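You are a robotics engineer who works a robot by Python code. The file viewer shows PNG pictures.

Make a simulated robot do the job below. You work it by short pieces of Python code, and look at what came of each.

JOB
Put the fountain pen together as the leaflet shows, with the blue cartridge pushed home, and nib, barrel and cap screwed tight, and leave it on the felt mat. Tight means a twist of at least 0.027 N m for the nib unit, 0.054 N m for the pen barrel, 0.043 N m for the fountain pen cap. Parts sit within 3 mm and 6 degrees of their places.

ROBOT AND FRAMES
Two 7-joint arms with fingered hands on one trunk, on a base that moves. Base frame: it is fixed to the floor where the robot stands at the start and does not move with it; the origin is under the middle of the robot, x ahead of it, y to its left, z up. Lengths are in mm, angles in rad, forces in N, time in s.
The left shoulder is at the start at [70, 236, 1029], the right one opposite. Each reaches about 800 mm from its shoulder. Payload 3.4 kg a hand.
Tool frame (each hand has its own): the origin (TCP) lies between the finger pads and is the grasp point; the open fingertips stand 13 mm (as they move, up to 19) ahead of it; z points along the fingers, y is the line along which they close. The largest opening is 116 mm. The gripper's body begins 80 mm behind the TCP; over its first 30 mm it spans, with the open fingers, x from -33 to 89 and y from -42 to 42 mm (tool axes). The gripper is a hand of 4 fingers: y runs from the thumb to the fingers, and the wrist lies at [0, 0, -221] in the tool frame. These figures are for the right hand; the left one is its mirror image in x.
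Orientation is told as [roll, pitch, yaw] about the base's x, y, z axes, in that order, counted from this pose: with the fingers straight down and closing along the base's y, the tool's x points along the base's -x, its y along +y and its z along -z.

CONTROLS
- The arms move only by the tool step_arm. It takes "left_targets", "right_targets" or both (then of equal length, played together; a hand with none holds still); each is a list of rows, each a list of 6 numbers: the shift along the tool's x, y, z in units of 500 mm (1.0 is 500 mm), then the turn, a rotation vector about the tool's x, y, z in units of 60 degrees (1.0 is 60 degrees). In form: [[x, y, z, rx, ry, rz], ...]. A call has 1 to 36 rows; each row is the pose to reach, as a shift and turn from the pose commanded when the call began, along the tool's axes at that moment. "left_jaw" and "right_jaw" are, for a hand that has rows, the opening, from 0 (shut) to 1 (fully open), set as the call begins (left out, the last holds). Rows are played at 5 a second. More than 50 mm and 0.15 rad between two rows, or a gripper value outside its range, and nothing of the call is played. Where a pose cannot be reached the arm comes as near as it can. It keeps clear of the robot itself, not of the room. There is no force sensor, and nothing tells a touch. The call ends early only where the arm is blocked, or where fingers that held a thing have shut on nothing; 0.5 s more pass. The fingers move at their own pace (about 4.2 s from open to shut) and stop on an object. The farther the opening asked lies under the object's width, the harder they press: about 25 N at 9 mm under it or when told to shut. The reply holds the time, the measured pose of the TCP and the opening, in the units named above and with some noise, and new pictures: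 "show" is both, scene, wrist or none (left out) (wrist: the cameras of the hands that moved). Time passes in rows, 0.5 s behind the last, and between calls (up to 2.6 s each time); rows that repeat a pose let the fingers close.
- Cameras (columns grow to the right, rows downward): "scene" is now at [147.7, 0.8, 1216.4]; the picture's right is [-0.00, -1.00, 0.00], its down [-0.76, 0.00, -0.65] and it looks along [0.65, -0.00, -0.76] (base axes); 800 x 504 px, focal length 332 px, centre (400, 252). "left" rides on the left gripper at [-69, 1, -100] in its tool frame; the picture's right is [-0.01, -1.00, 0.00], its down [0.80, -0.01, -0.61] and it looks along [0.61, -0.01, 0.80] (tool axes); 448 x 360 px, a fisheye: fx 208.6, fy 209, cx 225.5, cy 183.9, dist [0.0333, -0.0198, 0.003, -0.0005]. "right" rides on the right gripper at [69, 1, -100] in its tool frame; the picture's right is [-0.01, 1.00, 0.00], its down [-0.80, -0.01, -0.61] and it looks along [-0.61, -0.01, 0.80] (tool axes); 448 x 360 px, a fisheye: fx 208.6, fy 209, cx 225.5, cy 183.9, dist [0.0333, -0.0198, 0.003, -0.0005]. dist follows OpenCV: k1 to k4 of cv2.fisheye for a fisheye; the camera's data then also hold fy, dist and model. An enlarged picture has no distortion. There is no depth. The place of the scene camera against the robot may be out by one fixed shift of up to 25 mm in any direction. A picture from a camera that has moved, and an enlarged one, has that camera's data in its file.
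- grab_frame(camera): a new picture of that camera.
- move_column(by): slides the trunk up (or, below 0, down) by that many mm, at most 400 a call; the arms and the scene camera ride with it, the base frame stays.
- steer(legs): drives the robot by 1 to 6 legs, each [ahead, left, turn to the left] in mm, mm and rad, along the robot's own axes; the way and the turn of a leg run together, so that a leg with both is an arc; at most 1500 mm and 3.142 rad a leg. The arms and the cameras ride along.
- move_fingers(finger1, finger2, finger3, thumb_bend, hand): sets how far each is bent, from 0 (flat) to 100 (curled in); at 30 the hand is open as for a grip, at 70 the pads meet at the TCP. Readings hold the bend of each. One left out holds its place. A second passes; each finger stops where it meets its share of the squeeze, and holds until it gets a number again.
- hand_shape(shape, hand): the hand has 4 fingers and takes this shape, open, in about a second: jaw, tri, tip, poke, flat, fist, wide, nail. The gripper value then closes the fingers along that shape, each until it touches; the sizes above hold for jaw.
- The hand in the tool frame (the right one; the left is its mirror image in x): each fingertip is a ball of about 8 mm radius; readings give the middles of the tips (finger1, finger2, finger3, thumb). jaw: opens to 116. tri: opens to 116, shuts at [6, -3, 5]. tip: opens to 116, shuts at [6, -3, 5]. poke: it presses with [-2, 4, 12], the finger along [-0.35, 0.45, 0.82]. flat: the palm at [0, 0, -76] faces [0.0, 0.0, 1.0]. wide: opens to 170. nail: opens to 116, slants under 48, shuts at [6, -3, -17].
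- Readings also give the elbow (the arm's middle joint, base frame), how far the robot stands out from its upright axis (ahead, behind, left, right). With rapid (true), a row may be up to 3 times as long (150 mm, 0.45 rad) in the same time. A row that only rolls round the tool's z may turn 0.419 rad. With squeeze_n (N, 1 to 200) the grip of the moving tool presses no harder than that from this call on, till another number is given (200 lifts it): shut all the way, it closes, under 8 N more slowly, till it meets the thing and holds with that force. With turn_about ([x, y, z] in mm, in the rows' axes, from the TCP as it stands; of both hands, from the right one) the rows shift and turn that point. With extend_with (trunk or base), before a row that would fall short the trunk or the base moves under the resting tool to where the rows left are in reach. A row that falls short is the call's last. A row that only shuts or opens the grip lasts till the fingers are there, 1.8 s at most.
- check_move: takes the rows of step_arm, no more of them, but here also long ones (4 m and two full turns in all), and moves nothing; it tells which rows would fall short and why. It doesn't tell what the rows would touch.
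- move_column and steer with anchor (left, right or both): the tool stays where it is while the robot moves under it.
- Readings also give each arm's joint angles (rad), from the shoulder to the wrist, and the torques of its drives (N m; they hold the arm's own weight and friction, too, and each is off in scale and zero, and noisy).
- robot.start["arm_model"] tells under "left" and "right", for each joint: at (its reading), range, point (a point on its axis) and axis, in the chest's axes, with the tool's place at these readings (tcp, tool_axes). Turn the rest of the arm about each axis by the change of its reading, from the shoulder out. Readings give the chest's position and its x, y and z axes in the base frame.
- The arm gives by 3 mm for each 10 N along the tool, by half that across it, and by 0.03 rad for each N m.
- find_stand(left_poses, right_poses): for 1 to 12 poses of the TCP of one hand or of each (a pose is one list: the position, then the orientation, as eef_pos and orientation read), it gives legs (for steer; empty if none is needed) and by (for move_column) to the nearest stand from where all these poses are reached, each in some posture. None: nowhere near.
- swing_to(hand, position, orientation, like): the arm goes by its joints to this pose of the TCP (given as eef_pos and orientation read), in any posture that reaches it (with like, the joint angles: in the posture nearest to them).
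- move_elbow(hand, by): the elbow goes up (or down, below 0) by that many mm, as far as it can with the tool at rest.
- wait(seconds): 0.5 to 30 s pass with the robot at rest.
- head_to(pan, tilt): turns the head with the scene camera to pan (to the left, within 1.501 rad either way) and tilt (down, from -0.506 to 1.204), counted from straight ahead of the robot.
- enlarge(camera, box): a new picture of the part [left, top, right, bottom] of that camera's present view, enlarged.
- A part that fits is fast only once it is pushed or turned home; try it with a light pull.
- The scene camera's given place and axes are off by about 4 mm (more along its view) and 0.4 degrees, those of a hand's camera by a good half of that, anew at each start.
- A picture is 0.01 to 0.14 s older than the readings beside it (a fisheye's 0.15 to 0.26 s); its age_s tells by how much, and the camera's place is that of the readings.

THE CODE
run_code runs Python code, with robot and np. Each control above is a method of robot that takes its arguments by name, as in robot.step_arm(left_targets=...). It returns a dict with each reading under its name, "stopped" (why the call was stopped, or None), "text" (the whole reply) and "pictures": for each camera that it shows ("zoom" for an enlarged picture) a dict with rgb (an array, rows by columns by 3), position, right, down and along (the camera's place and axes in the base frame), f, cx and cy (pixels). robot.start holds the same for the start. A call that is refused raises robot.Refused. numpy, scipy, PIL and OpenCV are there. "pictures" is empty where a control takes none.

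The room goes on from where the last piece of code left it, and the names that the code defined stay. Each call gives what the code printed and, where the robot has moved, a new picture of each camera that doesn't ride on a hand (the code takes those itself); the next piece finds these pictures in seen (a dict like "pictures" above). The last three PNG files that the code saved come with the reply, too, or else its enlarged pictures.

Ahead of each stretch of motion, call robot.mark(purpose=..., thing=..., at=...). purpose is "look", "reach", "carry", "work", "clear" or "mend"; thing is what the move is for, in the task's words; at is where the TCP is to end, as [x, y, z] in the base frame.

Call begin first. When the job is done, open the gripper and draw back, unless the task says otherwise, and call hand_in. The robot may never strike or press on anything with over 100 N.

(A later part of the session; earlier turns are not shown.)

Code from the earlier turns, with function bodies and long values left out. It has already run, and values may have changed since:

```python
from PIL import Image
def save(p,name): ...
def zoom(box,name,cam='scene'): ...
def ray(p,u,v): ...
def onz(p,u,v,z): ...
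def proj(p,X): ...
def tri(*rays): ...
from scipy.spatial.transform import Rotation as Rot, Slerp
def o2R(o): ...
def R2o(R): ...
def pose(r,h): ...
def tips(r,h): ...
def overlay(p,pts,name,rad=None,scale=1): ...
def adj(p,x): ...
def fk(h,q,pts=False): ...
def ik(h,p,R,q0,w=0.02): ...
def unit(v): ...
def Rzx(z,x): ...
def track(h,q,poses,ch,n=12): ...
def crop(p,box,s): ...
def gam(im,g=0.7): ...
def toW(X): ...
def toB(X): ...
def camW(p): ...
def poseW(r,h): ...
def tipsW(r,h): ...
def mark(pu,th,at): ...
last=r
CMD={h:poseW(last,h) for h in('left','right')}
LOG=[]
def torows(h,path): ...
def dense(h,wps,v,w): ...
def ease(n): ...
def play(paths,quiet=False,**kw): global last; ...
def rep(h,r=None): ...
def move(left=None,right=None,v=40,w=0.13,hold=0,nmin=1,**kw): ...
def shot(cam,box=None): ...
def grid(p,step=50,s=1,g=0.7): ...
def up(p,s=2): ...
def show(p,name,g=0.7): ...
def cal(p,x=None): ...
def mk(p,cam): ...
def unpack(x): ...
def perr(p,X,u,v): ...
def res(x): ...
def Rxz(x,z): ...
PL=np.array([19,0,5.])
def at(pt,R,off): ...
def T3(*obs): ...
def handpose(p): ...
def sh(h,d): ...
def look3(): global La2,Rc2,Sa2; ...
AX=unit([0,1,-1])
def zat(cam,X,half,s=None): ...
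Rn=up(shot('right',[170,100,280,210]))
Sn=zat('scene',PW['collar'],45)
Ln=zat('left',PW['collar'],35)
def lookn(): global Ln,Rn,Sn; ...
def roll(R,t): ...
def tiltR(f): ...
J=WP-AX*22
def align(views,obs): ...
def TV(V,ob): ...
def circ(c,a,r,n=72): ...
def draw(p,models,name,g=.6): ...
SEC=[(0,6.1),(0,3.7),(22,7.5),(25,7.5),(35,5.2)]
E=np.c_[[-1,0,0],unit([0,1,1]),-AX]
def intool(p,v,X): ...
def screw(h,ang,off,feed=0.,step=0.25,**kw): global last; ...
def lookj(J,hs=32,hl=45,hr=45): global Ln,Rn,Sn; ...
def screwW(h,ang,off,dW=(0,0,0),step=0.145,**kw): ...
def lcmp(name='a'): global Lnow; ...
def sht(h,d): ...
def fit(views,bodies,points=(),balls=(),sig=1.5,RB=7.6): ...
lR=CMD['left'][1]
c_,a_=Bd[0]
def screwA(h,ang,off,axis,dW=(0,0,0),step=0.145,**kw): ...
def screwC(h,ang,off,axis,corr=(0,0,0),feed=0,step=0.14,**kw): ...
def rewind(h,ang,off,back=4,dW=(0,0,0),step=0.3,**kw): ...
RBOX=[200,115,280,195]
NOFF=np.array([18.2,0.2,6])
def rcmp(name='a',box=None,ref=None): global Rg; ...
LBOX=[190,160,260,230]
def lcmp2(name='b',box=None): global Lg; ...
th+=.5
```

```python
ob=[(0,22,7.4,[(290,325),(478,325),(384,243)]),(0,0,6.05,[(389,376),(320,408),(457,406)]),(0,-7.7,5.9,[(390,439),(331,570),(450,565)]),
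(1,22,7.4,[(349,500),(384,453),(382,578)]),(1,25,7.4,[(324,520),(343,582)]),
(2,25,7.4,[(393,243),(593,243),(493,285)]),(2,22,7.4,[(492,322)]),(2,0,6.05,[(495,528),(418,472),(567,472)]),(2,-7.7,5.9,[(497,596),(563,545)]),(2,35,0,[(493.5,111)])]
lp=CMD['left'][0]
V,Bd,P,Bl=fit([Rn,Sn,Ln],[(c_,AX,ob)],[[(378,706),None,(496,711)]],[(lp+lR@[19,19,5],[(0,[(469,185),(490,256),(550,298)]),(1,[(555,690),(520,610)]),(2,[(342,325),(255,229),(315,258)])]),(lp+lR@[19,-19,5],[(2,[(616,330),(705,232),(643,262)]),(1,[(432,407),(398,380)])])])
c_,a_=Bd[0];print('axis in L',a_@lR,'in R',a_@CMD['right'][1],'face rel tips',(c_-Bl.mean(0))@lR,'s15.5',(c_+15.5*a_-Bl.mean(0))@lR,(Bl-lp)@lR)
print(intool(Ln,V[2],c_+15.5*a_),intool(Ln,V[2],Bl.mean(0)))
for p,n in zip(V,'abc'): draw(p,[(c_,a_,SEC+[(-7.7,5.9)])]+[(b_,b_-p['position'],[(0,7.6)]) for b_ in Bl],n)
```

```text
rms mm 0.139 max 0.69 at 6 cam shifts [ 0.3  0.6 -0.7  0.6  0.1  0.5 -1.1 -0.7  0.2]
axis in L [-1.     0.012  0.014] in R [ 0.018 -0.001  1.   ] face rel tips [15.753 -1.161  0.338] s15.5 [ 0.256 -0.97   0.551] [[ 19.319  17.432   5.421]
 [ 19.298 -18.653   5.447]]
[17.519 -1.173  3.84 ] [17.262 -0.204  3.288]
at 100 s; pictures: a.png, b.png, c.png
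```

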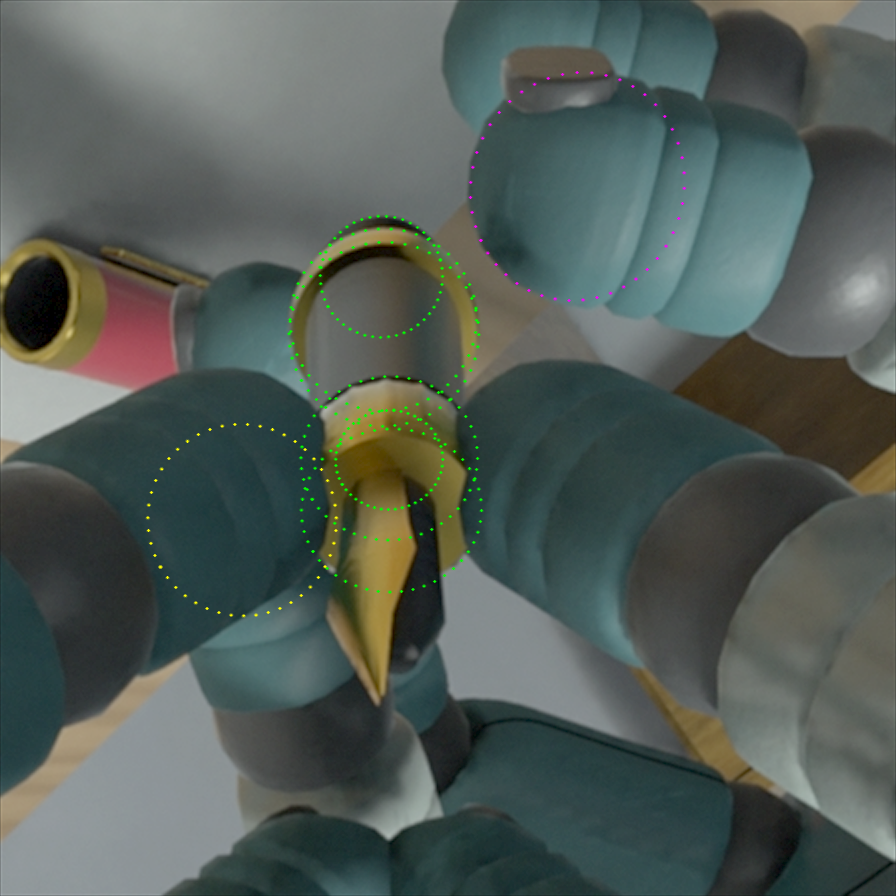

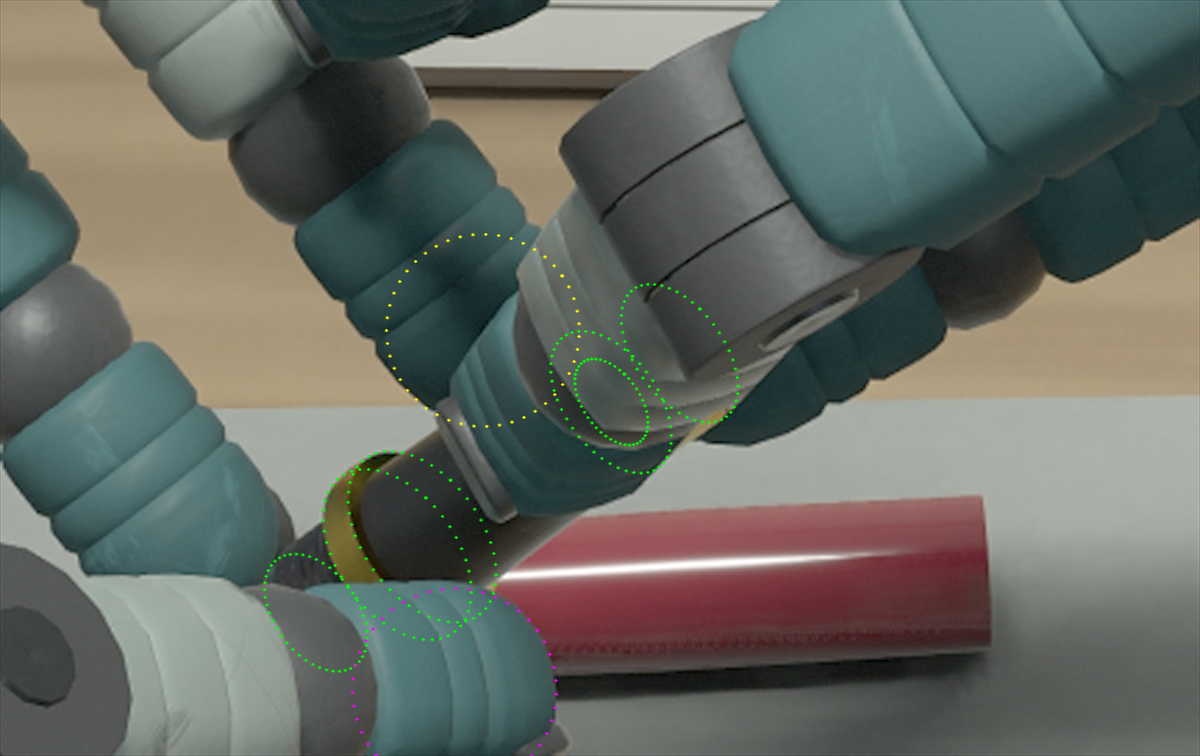

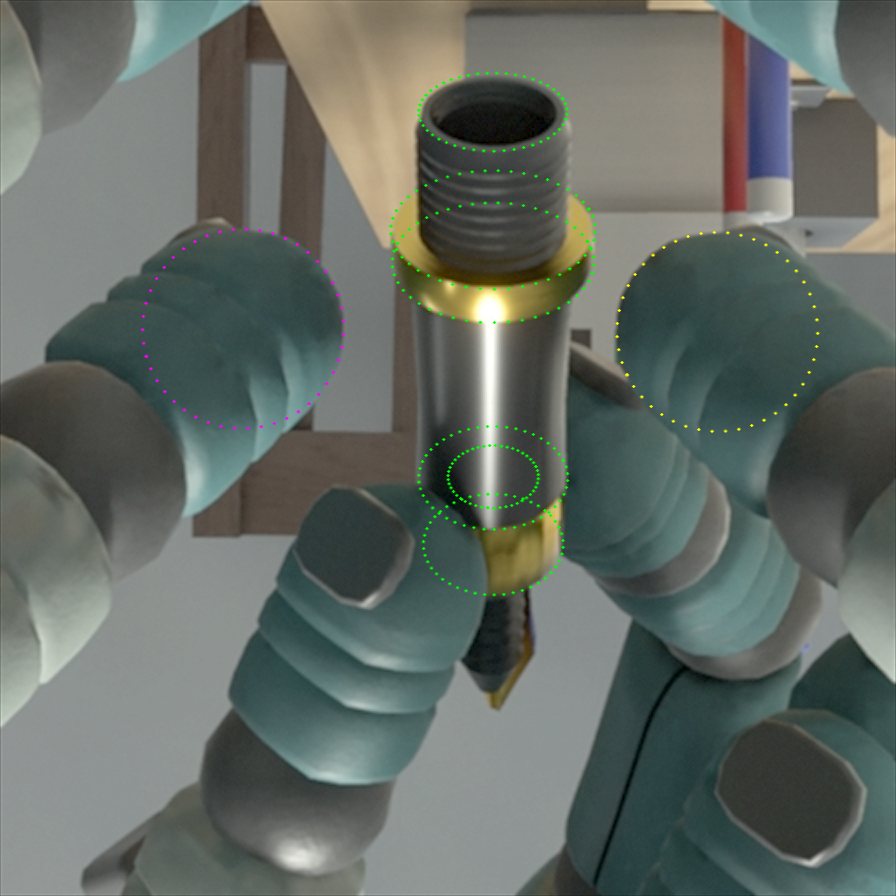

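```python
move(left=[sht('left',[0,-0.8,0.7])],hold=2,left_jaw=0.0,squeeze_n=200)
mark('work','nib unit',CMD['right'][0])
move(right=[sh('right',[0,0,0])],right_jaw=0.0,squeeze_n=200)
Rg0=up(shot('right',RBOX));Lg0=up(shot('left',LBOX))
def full(cam,n=1): return shot(cam)
FA={c_n:full(c_n) for c_n in('left','right')}
screwC('right',0.25,NOFF,AX,step=0.07);th+=.25;rep('left')
FB={c_n:full(c_n) for c_n in('left','right')}
rcmp();lcmp2();Image.fromarray(np.hstack([FB['left']['rgb'],FB['right']['rgb']])).resize((1792,720),Image.LANCZOS).save('c.png')
```

```text
["left joints allow a turn about the tool's z of: [0.698, -5.76]"]
left p [412.3  55.6 868.4] err [ 1.1 -0.3  1.5] [0.    0.002 0.003] gap 0.0 bend [71.0, 66.0, 66.0, 70.0] 
  tips [[-19.2, 5.8, 5.5], [19.2, 14.0, 4.5], [19.5, -12.4, 4.6], [-19.6, -7.2, 5.5]] 
  q [1.281, 1.009, -1.257, 2.072, 1.902, -1.037, -2.201] tq [9.65, 1.35, 5.9, 0.27, 0.26, 0.56, 0.03] chest z 1029.6
["right joints allow a turn about the tool's z of: [2.094, -4.887]"]
right p [423.6  30.  903.9] err [-2.  -0.  -0.4] [-0.    -0.001  0.003] gap 6.6 bend [68.0, 72.0, 72.0, 67.0] 
  tips [[19.0, 11.1, 3.2], [-19.5, 4.6, 3.2], [-19.0, -4.6, 2.8], [18.7, -10.3, 3.1]] 
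  q [1.874, 0.73, -1.806, 1.941, -0.963, 0.759, 1.777] tq [10.33, -0.04, 6.95, -0.59, 0.2, -0.55, 0.05] chest z 1029.6
["right joints allow a turn about the tool's z of: [1.92, -5.061]"]
right p [426.5  26.7 901.6] err [-1.8 -0.7 -0.1] [ 0.002 -0.002 -0.002] gap 6.6 bend [68.0, 72.0, 72.0, 67.0] 
  tips [[19.0, 11.1, 3.2], [-19.5, 4.6, 3.2], [-19.0, -4.6, 2.8], [19.2, -11.5, 3.6]] 
  q [1.927, 0.723, -1.876, 1.936, -0.904, 0.724, 1.979] tq [10.56, -0.49, 6.77, -0.87, 0.31, -0.38, 0.08] chest z 1029.7
left p [412.3  55.5 868.5] err [ 1.1 -0.4  1.6] [0.    0.002 0.003] gap 1.4 bend [71.0, 67.0, 67.0, 71.0] 
  tips [[-19.0, 6.5, 3.6], [19.3, 11.5, 4.7], [18.9, -11.7, 5.7], [-19.1, -7.4, 3.3]] 
  q [1.281, 1.009, -1.257, 2.07, 1.902, -1.037, -2.203] tq [9.89, 1.03, 5.75, 0.17, 0.16, 0.4, 0.02] chest z 1029.7
at 103 s; pictures: scene, a.png, b.png, c.png
```

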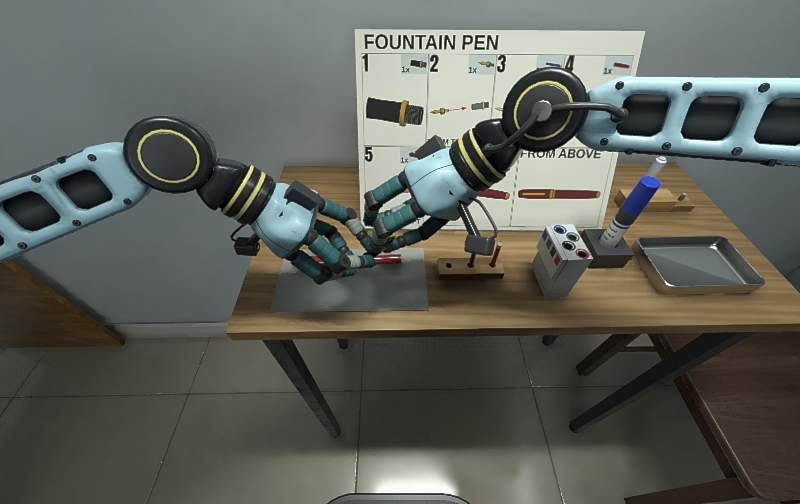

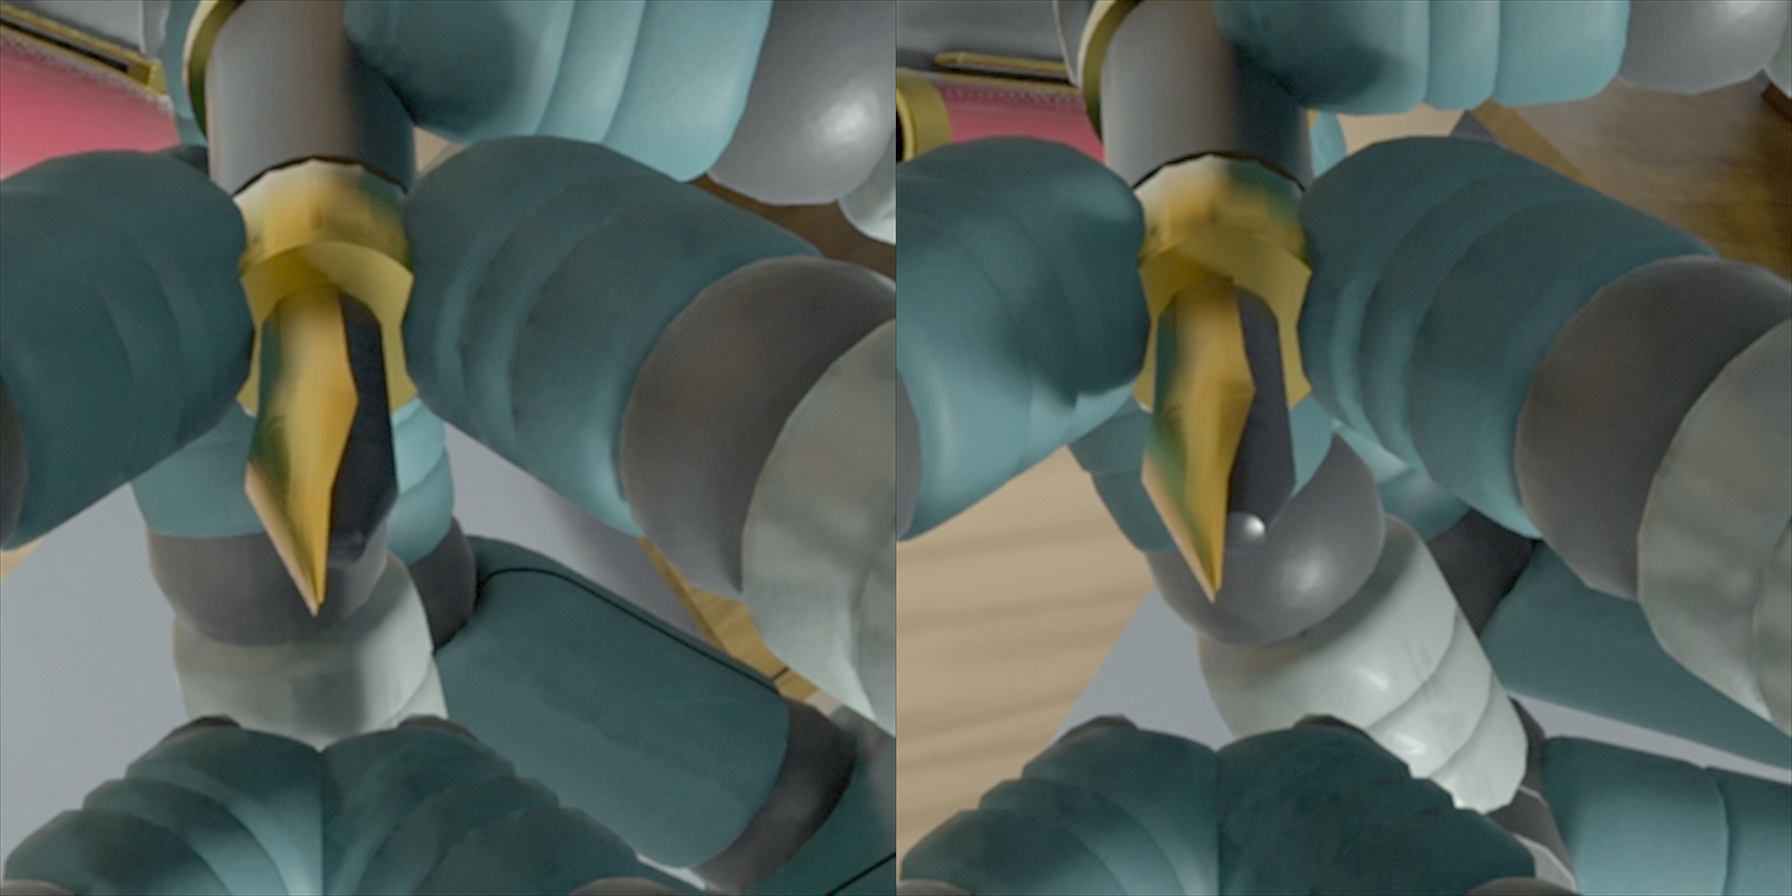

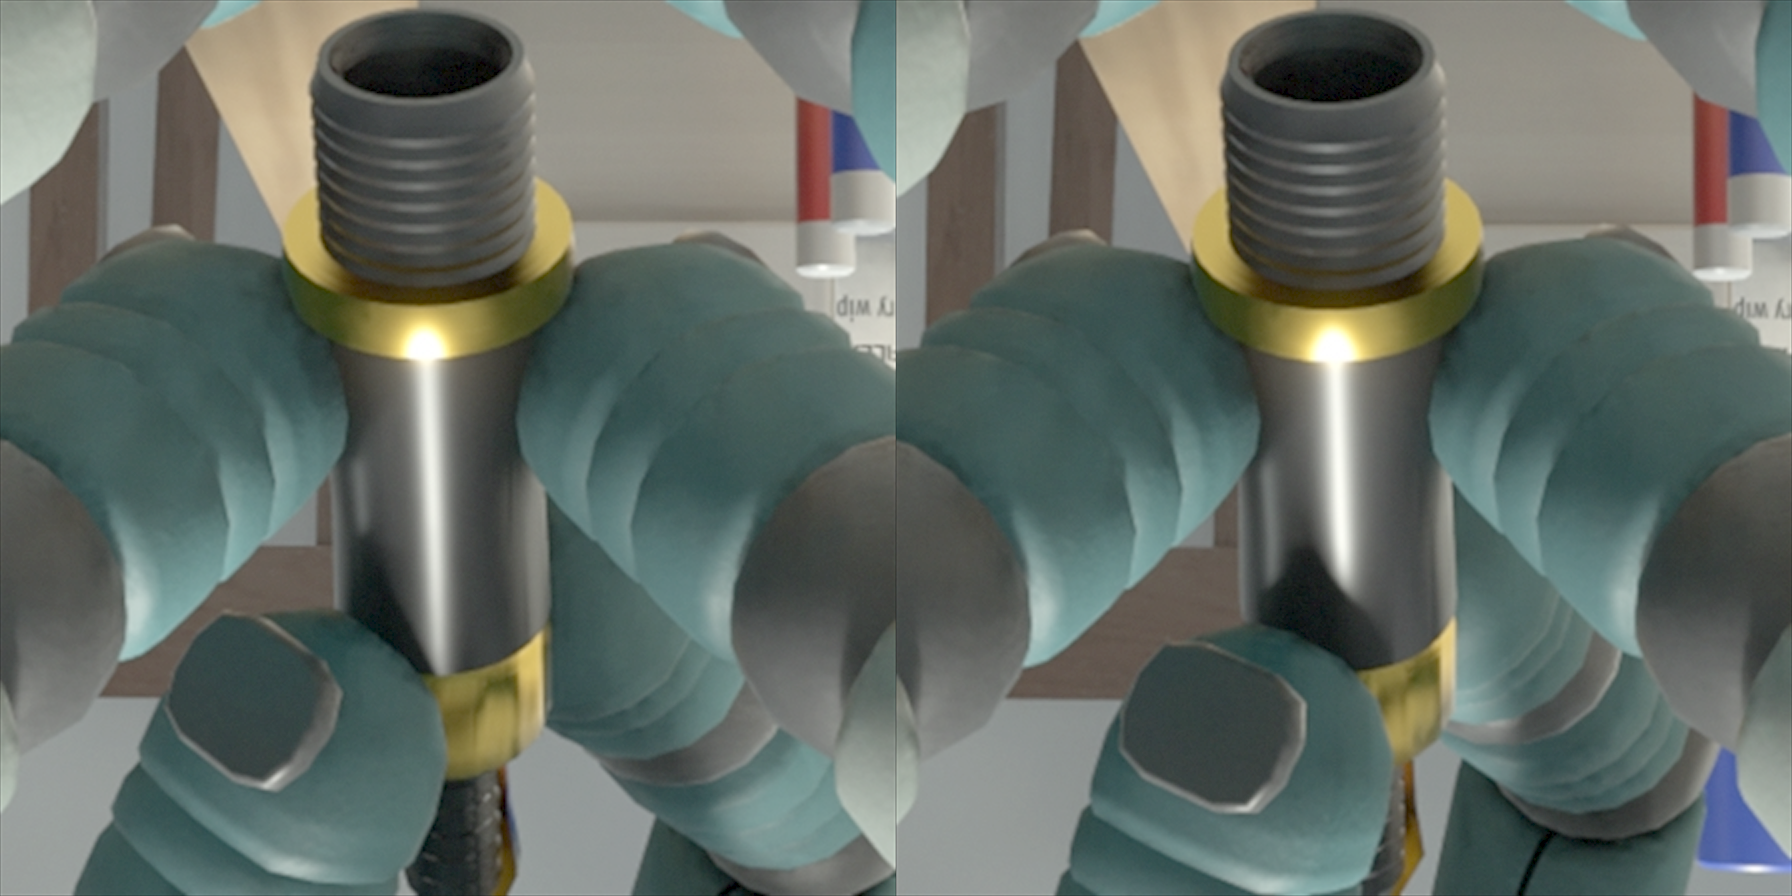

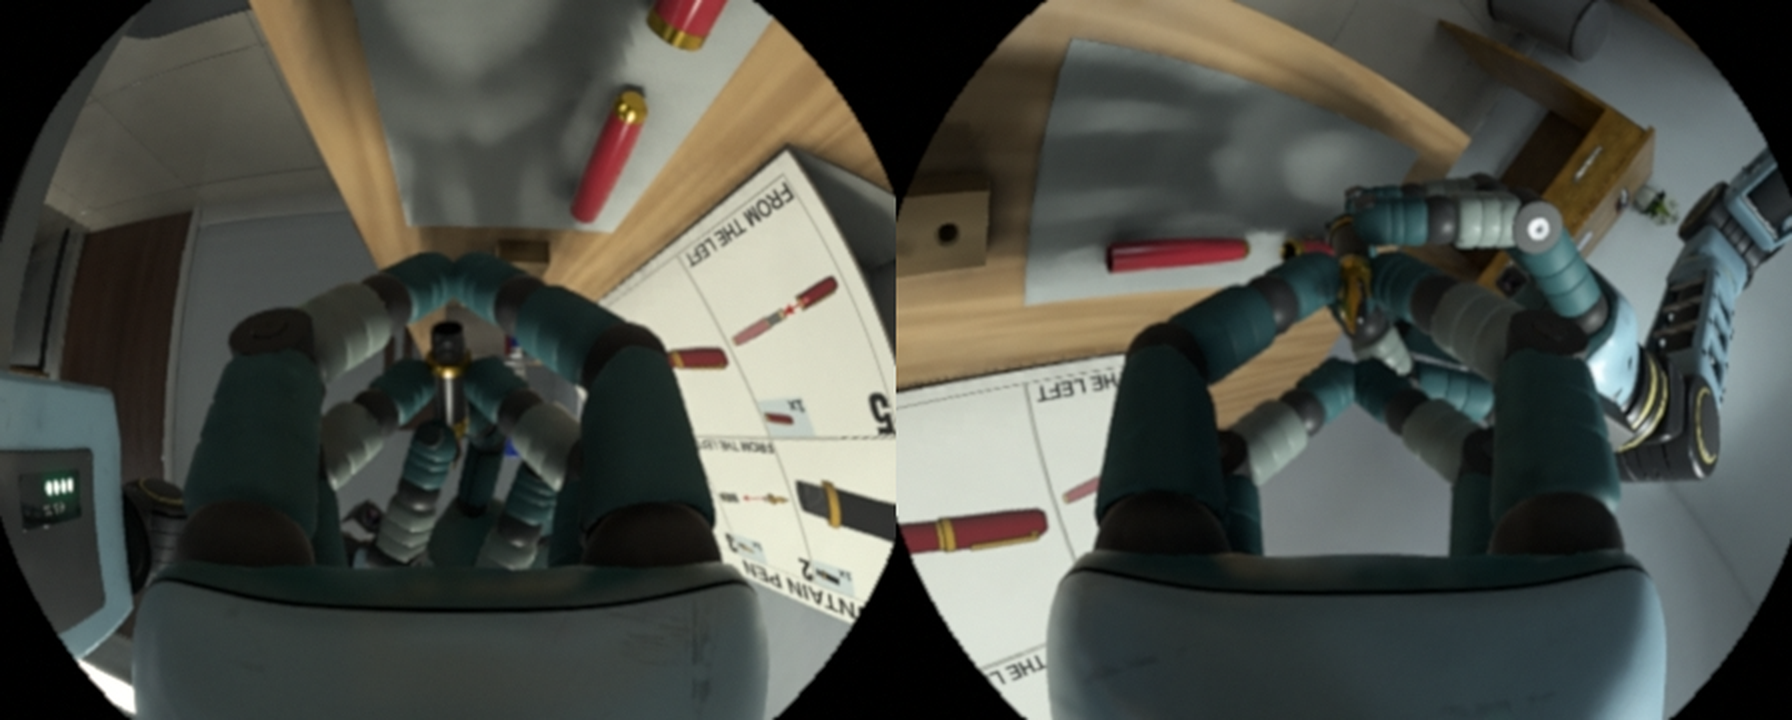

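```python
Lg0=Lg;Rg0=Rg
screwC('right',0.2,NOFF,AX,step=0.07);th+=.2
def avg(n=8):
    global last
    rs=[last]
    for i in range(n-1): last=robot.wait(seconds=0.5);rs.append(last)
    out={}
    for h in('right','left'):
        t=np.array([r[h+'_joint torques'] for r in rs]);out[h]=t.mean(0);print(h,t.mean(0),'sd',t.std(0),t[:,6])
    return out
TQ1=avg(8)
rcmp();lcmp2()
```

```text
["right joints allow a turn about the tool's z of: [1.745, -5.411]"]
right p [427.8  25.  898.1] err [-2.  -0.1 -1.2] [ 0.001  0.    -0.002] gap 6.6 bend [68.0, 72.0, 72.0, 67.0] 
  tips [[19.0, 11.1, 3.2], [-19.5, 4.6, 3.2], [-19.0, -4.6, 2.8], [19.2, -11.5, 3.6]] 
  q [1.953, 0.719, -1.913, 1.932, -0.869, 0.712, 2.149] tq [11.05, -0.6, 7.31, -0.67, 0.42, -0.68, 0.06] chest z 1029.7
right [10.771 -0.286  7.362 -0.776  0.438 -0.658  0.069] sd [0.131 0.174 0.07  0.071 0.012 0.012 0.006] [0.06 0.07 0.07 0.08 0.07 0.06 0.07 0.07]
left [ 9.171  0.948  5.451  0.379  0.199  0.451 -0.003] sd [0.119 0.14  0.061 0.051 0.015 0.012 0.01 ] [ 0.02  0.   -0.01  0.   -0.01  0.   -0.01 -0.01]
at 108 s; pictures: scene, a.png, b.png
```

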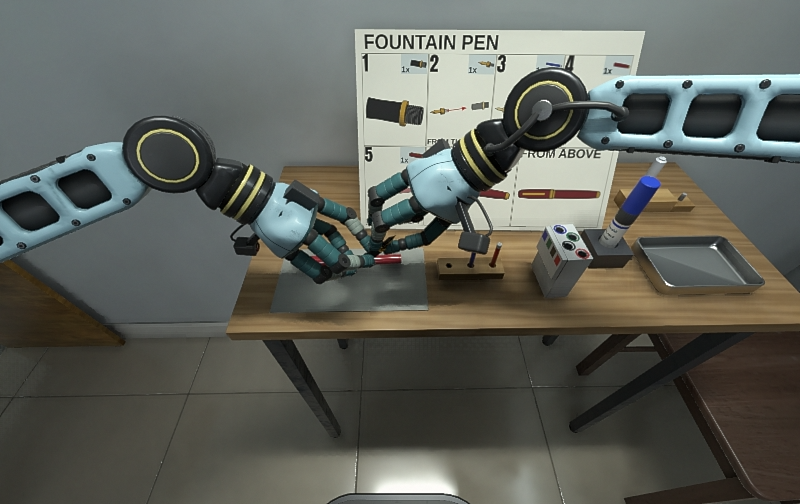

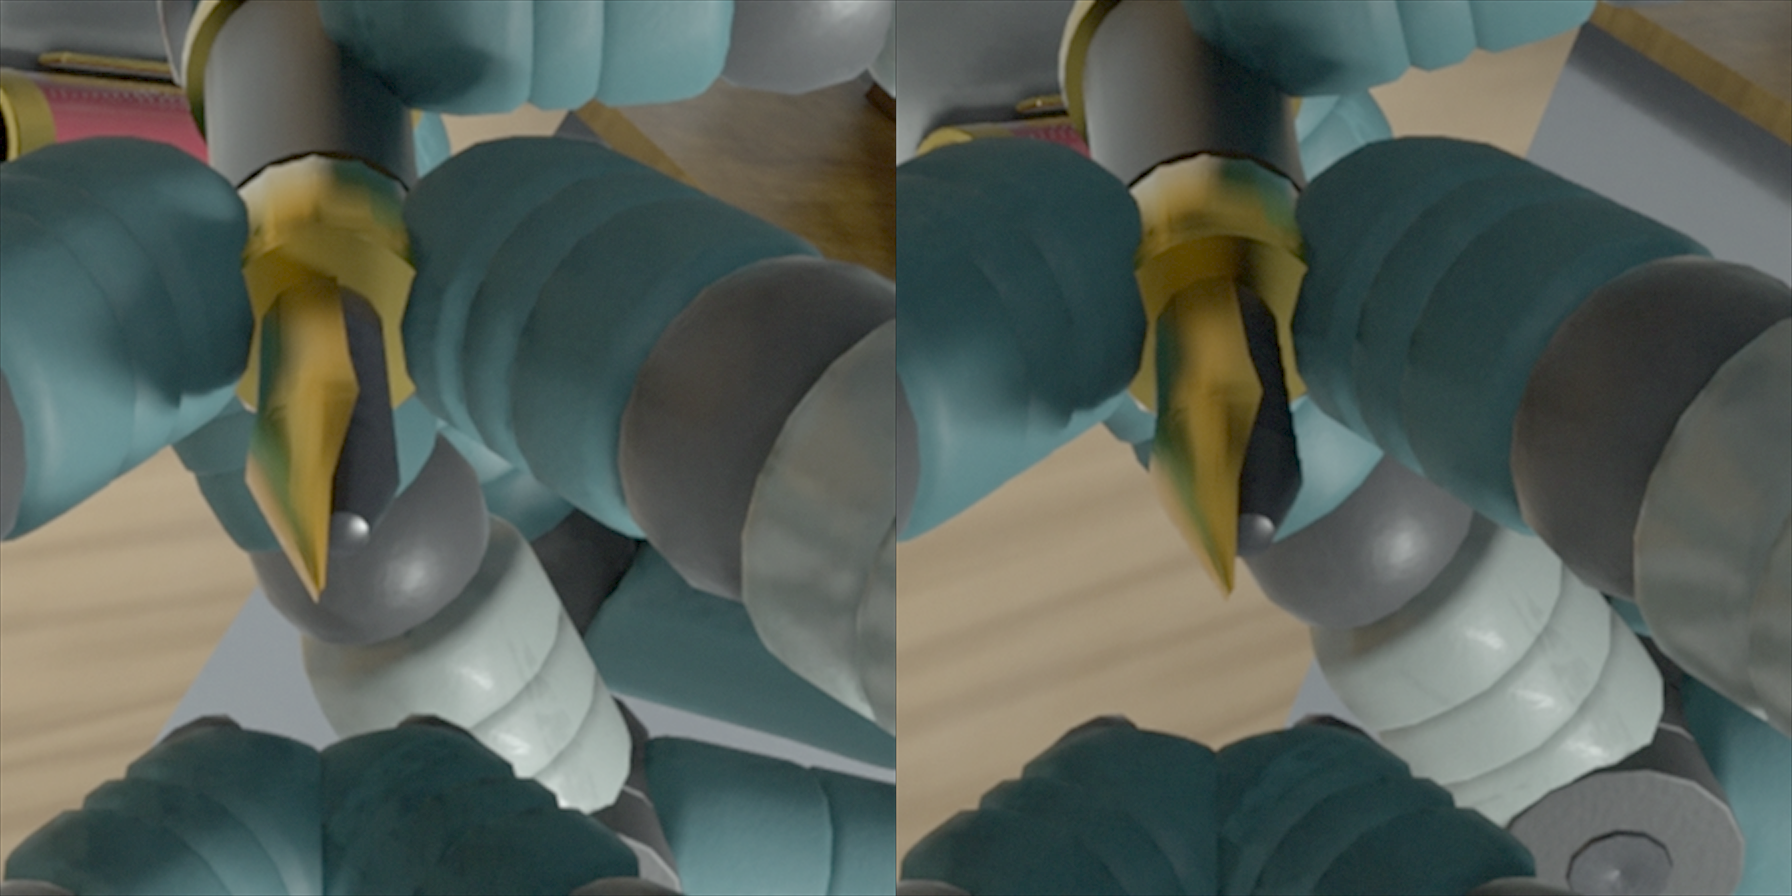

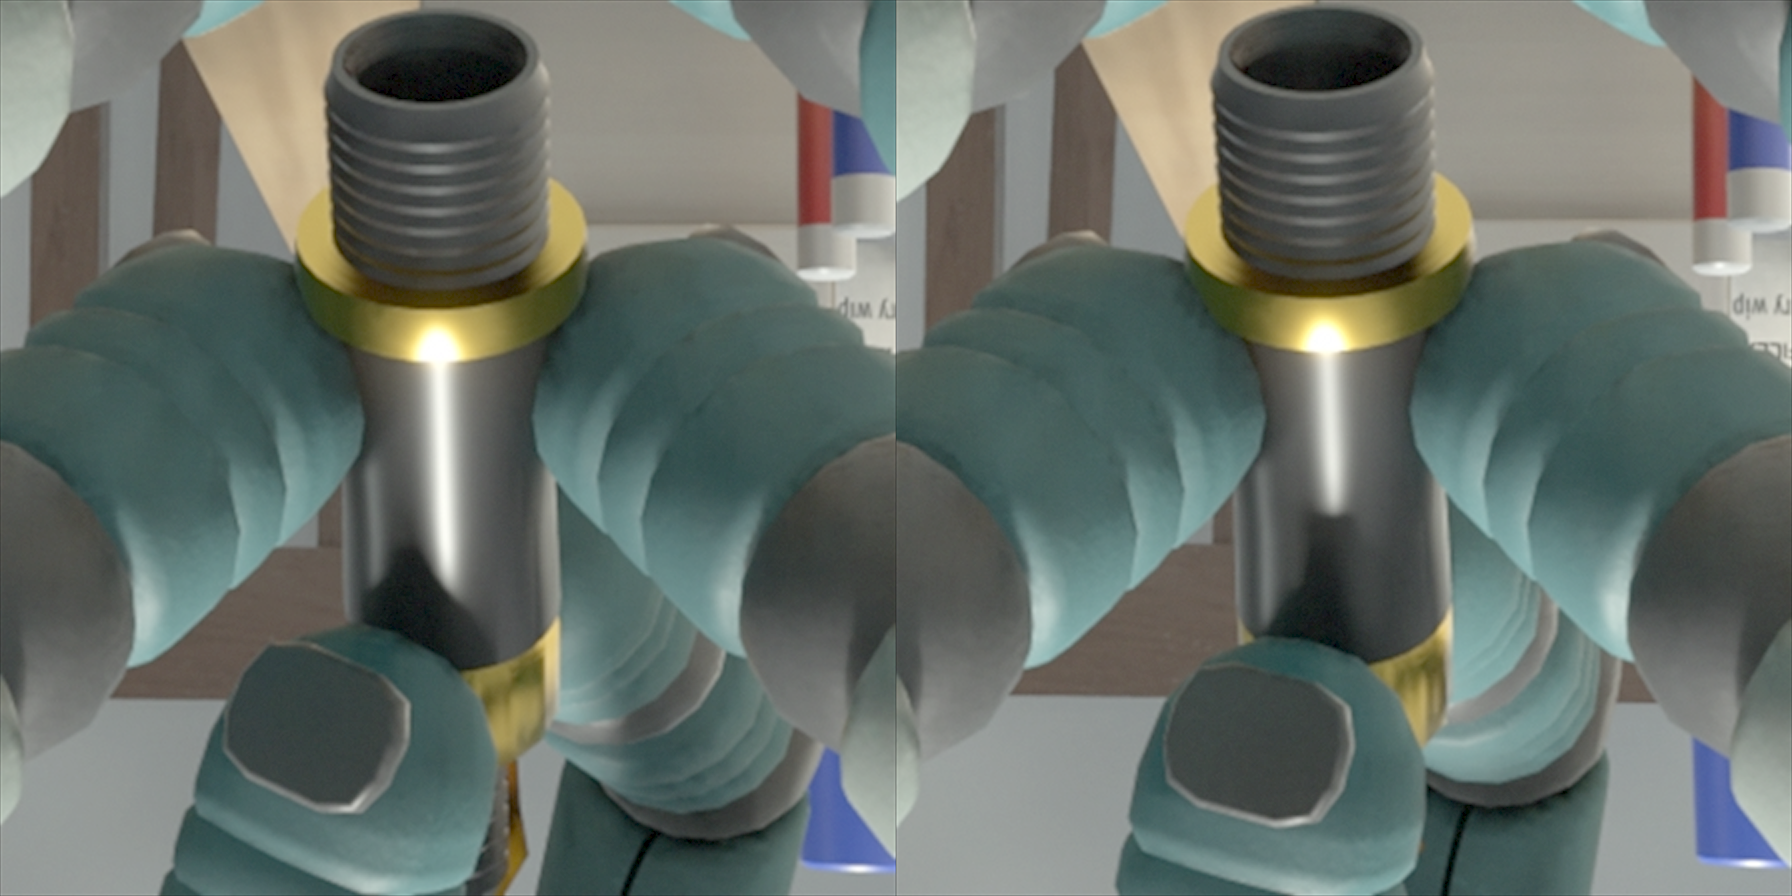

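```python
mark('mend','grip section',sht('left',[0,0,1.5])[0])
move(left=[sh('left',[0,0,0])],left_jaw=0.18,quiet=True)
TQ0=avg(3)
def jac(h,r,off):
    q=np.array(r[h+'_joint angles']);p,R=fk(h,q);Jm=np.zeros((6,7))
    for i in range(7):
        d=np.zeros(7);d[i]=1e-5;p2,R2=fk(h,q+d)
        Jm[:3,i]=((p2+R2@off)-(p+R@off))@R/1e-5/1000;Jm[3:,i]=Rot.from_matrix(R2@np.linalg.inv(R)).as_rotvec()@R/1e-5
    return Jm
def wrench(h,dt,off,r=None):
    Jm=jac(h,r or last,np.array(off,float));sg=np.array([.4,.4,.25,.25,.05,.05,.008]);pr=np.array([30,30,30,.03,.03,1]) if h=='right' else np.array([30,30,30,.1,.03,.03])
    A=np.vstack([Jm.T/sg[:,None],np.diag(1/pr)]);w=np.linalg.lstsq(A,np.r_[dt/sg,np.zeros(6)],rcond=None)[0];return w,np.sqrt(np.diag(np.linalg.inv(A.T@A)))
print(wrench('right',TQ1['right']-TQ0['right'],NOFF));print(wrench('left',TQ1['left']-TQ0['left'],PL))
lookj(J+AX*5,36,50,50)
```

```text
["left joints allow a turn about the tool's z of: [0.698, -5.76]"]
right [10.207 -0.273  6.597 -0.667  0.25  -0.397  0.043] sd [0.074 0.095 0.056 0.097 0.008 0.029 0.009] [0.05 0.03 0.05]
left [9.657 1.4   6.073 0.273 0.25  0.57  0.02 ] sd [0.045 0.147 0.012 0.095 0.008 0.024 0.   ] [0.02 0.02 0.02]
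(array([-0.43 ,  1.535, -0.803, -0.001,  0.   , -0.002]), array([0.259, 0.283, 0.809, 0.03 , 0.03 , 0.01 ]))
(array([-0.39 ,  0.15 ,  1.835,  0.002, -0.   ,  0.018]), array([0.265, 0.438, 0.793, 0.091, 0.03 , 0.011]))
at 110 s; pictures: scene, a.png, b.png, c.png
```

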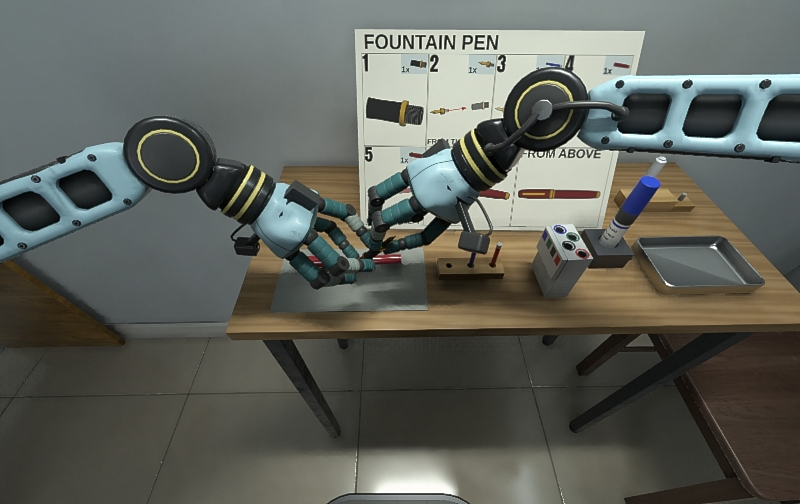

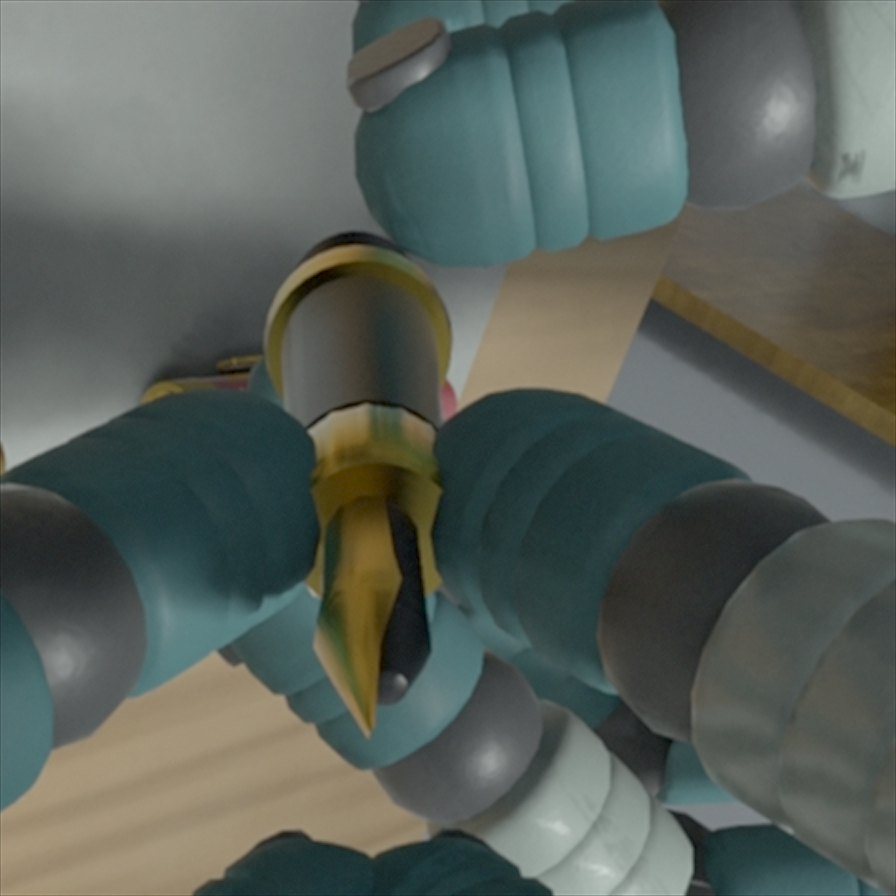

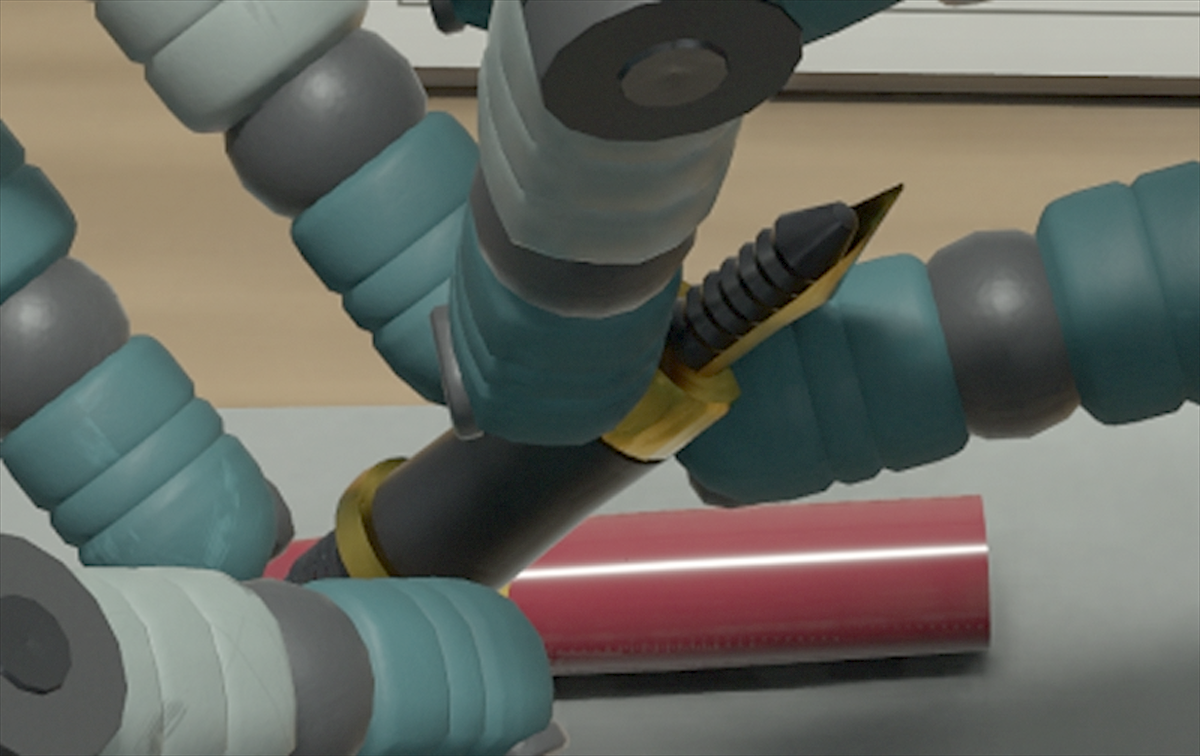

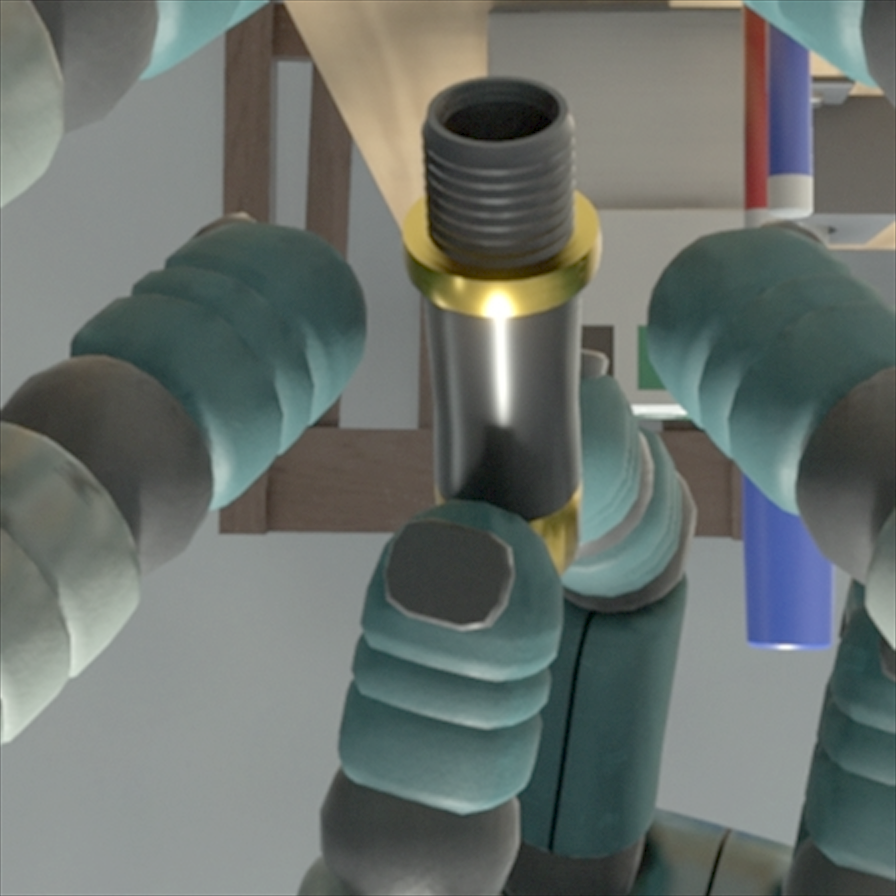

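```python
for r in LOG[-12:]: print(r['clock'],r['right_joint angles'][6],r['right_joint torques'],r['left_joint torques'])
A_=[r for r in LOG if abs(r['right_joint angles'][6]-1.776)<.003]
print([r['clock'] for r in A_])
for h,off in(('right',NOFF),('left',PL)):
    t=np.array([r[h+'_joint torques'] for r in A_]);print(h,wrench(h,t[0]-t[1:3].mean(0),off,A_[0]))
ob=[(0,22,7.4,[(264,345),(452,340),(357,262)]),(0,0,6.05,[(370,400),(305,430),(440,430)]),(0,-7.7,5.9,[(374,464),(315,595),(438,592)]),
(1,22,7.4,[(362,510),(398,458),(392,576)]),(1,25,7.4,[(335,520),(350,577)]),(1,0,6.05,[(650,463),(615,449)]),(1,-7.7,5.9,[(722,401),(740,385),(685,390)]),
(2,25,7.4,[(403,240),(602,240),(502,281)]),(2,22,7.4,[(503,318)]),(2,0,6.05,[(530,520),(434,468),(582,466)]),(2,35,0,[(498,109)])]
lp=CMD['left'][0]
V,Bd,P,Bl=fit([Rn,Sn,Ln],[(c_,AX,ob)],[[(367,739),(904,184),None]],[(lp+lR@[19,19,5],[(0,[(355,155),(380,228),(460,266)]),(1,[(553,685),(517,605)]),(2,[(367,320),(278,222),(340,252)])]),(lp+lR@[19,-19,5],[(2,[(647,322),(738,227),(675,256)]),(1,[(440,404),(395,375)])])])
c_,a_=Bd[0];print('axis in L',a_@lR,'in R',a_@CMD['right'][1],'face rel tips',(c_-Bl.mean(0))@lR,'s15.5',(c_+15.5*a_-Bl.mean(0))@lR,(Bl-lp)@lR)
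```

```text
91.6 0.543 [9.4, -0.5, 6.62, -0.13, 0.09, -0.48, 0.04] [9.86, 1.11, 6.09, 0.29, 0.26, 0.57, 0.0]
92.0 0.545 [10.22, -0.48, 6.62, -0.25, 0.17, -0.46, 0.03] [9.81, 1.52, 6.0, 0.38, 0.21, 0.54, 0.0]
93.5 0.546 [9.61, -0.31, 6.93, -0.27, 0.12, -0.55, 0.02] [9.64, 1.18, 5.76, 0.37, 0.31, 0.44, -0.01]
96.1 1.349 [10.79, -0.03, 6.94, -0.8, 0.01, -0.43, 0.05] [9.65, 1.05, 5.85, 0.77, 0.31, 0.36, -0.01]
97.8 1.775 [10.55, 0.55, 6.29, -0.49, 0.07, -0.32, 0.07] [9.83, 1.38, 6.18, 0.37, 0.27, 0.45, 0.03]
98.7 1.777 [10.76, -0.49, 6.88, -0.58, 0.21, -0.41, 0.04] [9.49, 1.34, 6.02, 0.26, 0.27, 0.55, 0.01]
99.5 1.777 [10.17, -0.07, 6.86, -0.53, 0.26, -0.41, 0.03] [10.16, 1.71, 6.16, 0.32, 0.33, 0.5, 0.0]
100.7 1.777 [10.28, -0.07, 6.7, -0.54, 0.23, -0.45, 0.05] [9.65, 1.35, 5.9, 0.27, 0.26, 0.56, 0.03]
101.6 1.777 [10.33, -0.04, 6.95, -0.59, 0.2, -0.55, 0.05] [9.36, 1.59, 5.83, 0.49, 0.23, 0.43, 0.0]
103.2 1.979 [10.56, -0.49, 6.77, -0.87, 0.31, -0.38, 0.08] [9.89, 1.03, 5.75, 0.17, 0.16, 0.4, 0.02]
104.5 2.149 [11.05, -0.6, 7.31, -0.67, 0.42, -0.68, 0.06] [9.02, 1.19, 5.44, 0.29, 0.22, 0.44, 0.02]
109.5 2.149 [10.11, -0.17, 6.62, -0.75, 0.24, -0.4, 0.05] [9.6, 1.58, 6.09, 0.33, 0.26, 0.57, 0.02]
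[97.8, 98.7, 99.5, 100.7, 101.6]
right (array([ 0.267, -1.173,  0.083,  0.002, -0.005,  0.056]), array([0.241, 0.292, 0.791, 0.03 , 0.03 , 0.01 ]))
left (array([-0.291,  0.058, -0.159,  0.003, -0.005, -0.024]), array([0.265, 0.438, 0.796, 0.091, 0.03 , 0.011]))
rms mm 0.181 max 0.5 at 20 cam shifts [ 0.7  0.8 -0.2  0.6 -0.6 -0.1 -2.1 -0.2  0.4]
axis in L [-0.998  0.039  0.047] in R [ 0.052 -0.033  0.998] face rel tips [17.008 -0.414  0.861] s15.5 [1.537 0.191 1.596] [[ 19.25   17.552   5.214]
 [ 18.817 -19.273   4.597]]
at 110 s; pictures: none, as the robot has not moved
```

```python
move(left=[sht('left',[0.6,0.4,1.9])],quiet=True)
move(left=[sh('left',[0,0,0])],left_jaw=0.0,squeeze_n=18,hold=1)
Lg0=Lg;Rg0=Rg;rcmp();lcmp2();show(up(zat('scene',J,36),1.5),'c',.6);rep('right')
```

```text
["left joints allow a turn about the tool's z of: [0.698, -5.76]"]
["left joints allow a turn about the tool's z of: [0.698, -5.76]"]
left p [410.4  52.4 867.6] err [-0.4 -1.8  1.6] [0.    0.001 0.003] gap 3.6 bend [71.0, 68.0, 68.0, 74.0] 
  tips [[-19.1, 6.1, 3.1], [18.9, 12.2, 4.9], [19.1, -10.5, 4.6], [-19.3, -5.8, 3.0]] 
  q [1.281, 1.0, -1.258, 2.07, 1.894, -1.033, -2.194] tq [10.24, 1.69, 6.11, 0.47, 0.32, 0.53, -0.03] chest z 1029.7
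right p [427.7  25.3 898.5] err [-2.   0.2 -0.8] [ 0.002  0.002 -0.001] gap 6.8 bend [69.0, 72.0, 72.0, 67.0] 
  tips [[18.5, 10.2, 4.7], [-19.5, 4.6, 3.2], [-19.0, -4.6, 2.8], [19.2, -11.5, 3.6]] 
  q [1.953, 0.719, -1.911, 1.932, -0.869, 0.712, 2.149] tq [9.85, 0.26, 6.51, -0.69, 0.12, -0.3, 0.02] chest z 1029.7
at 113 s; pictures: scene, a.png, b.png, c.png
```

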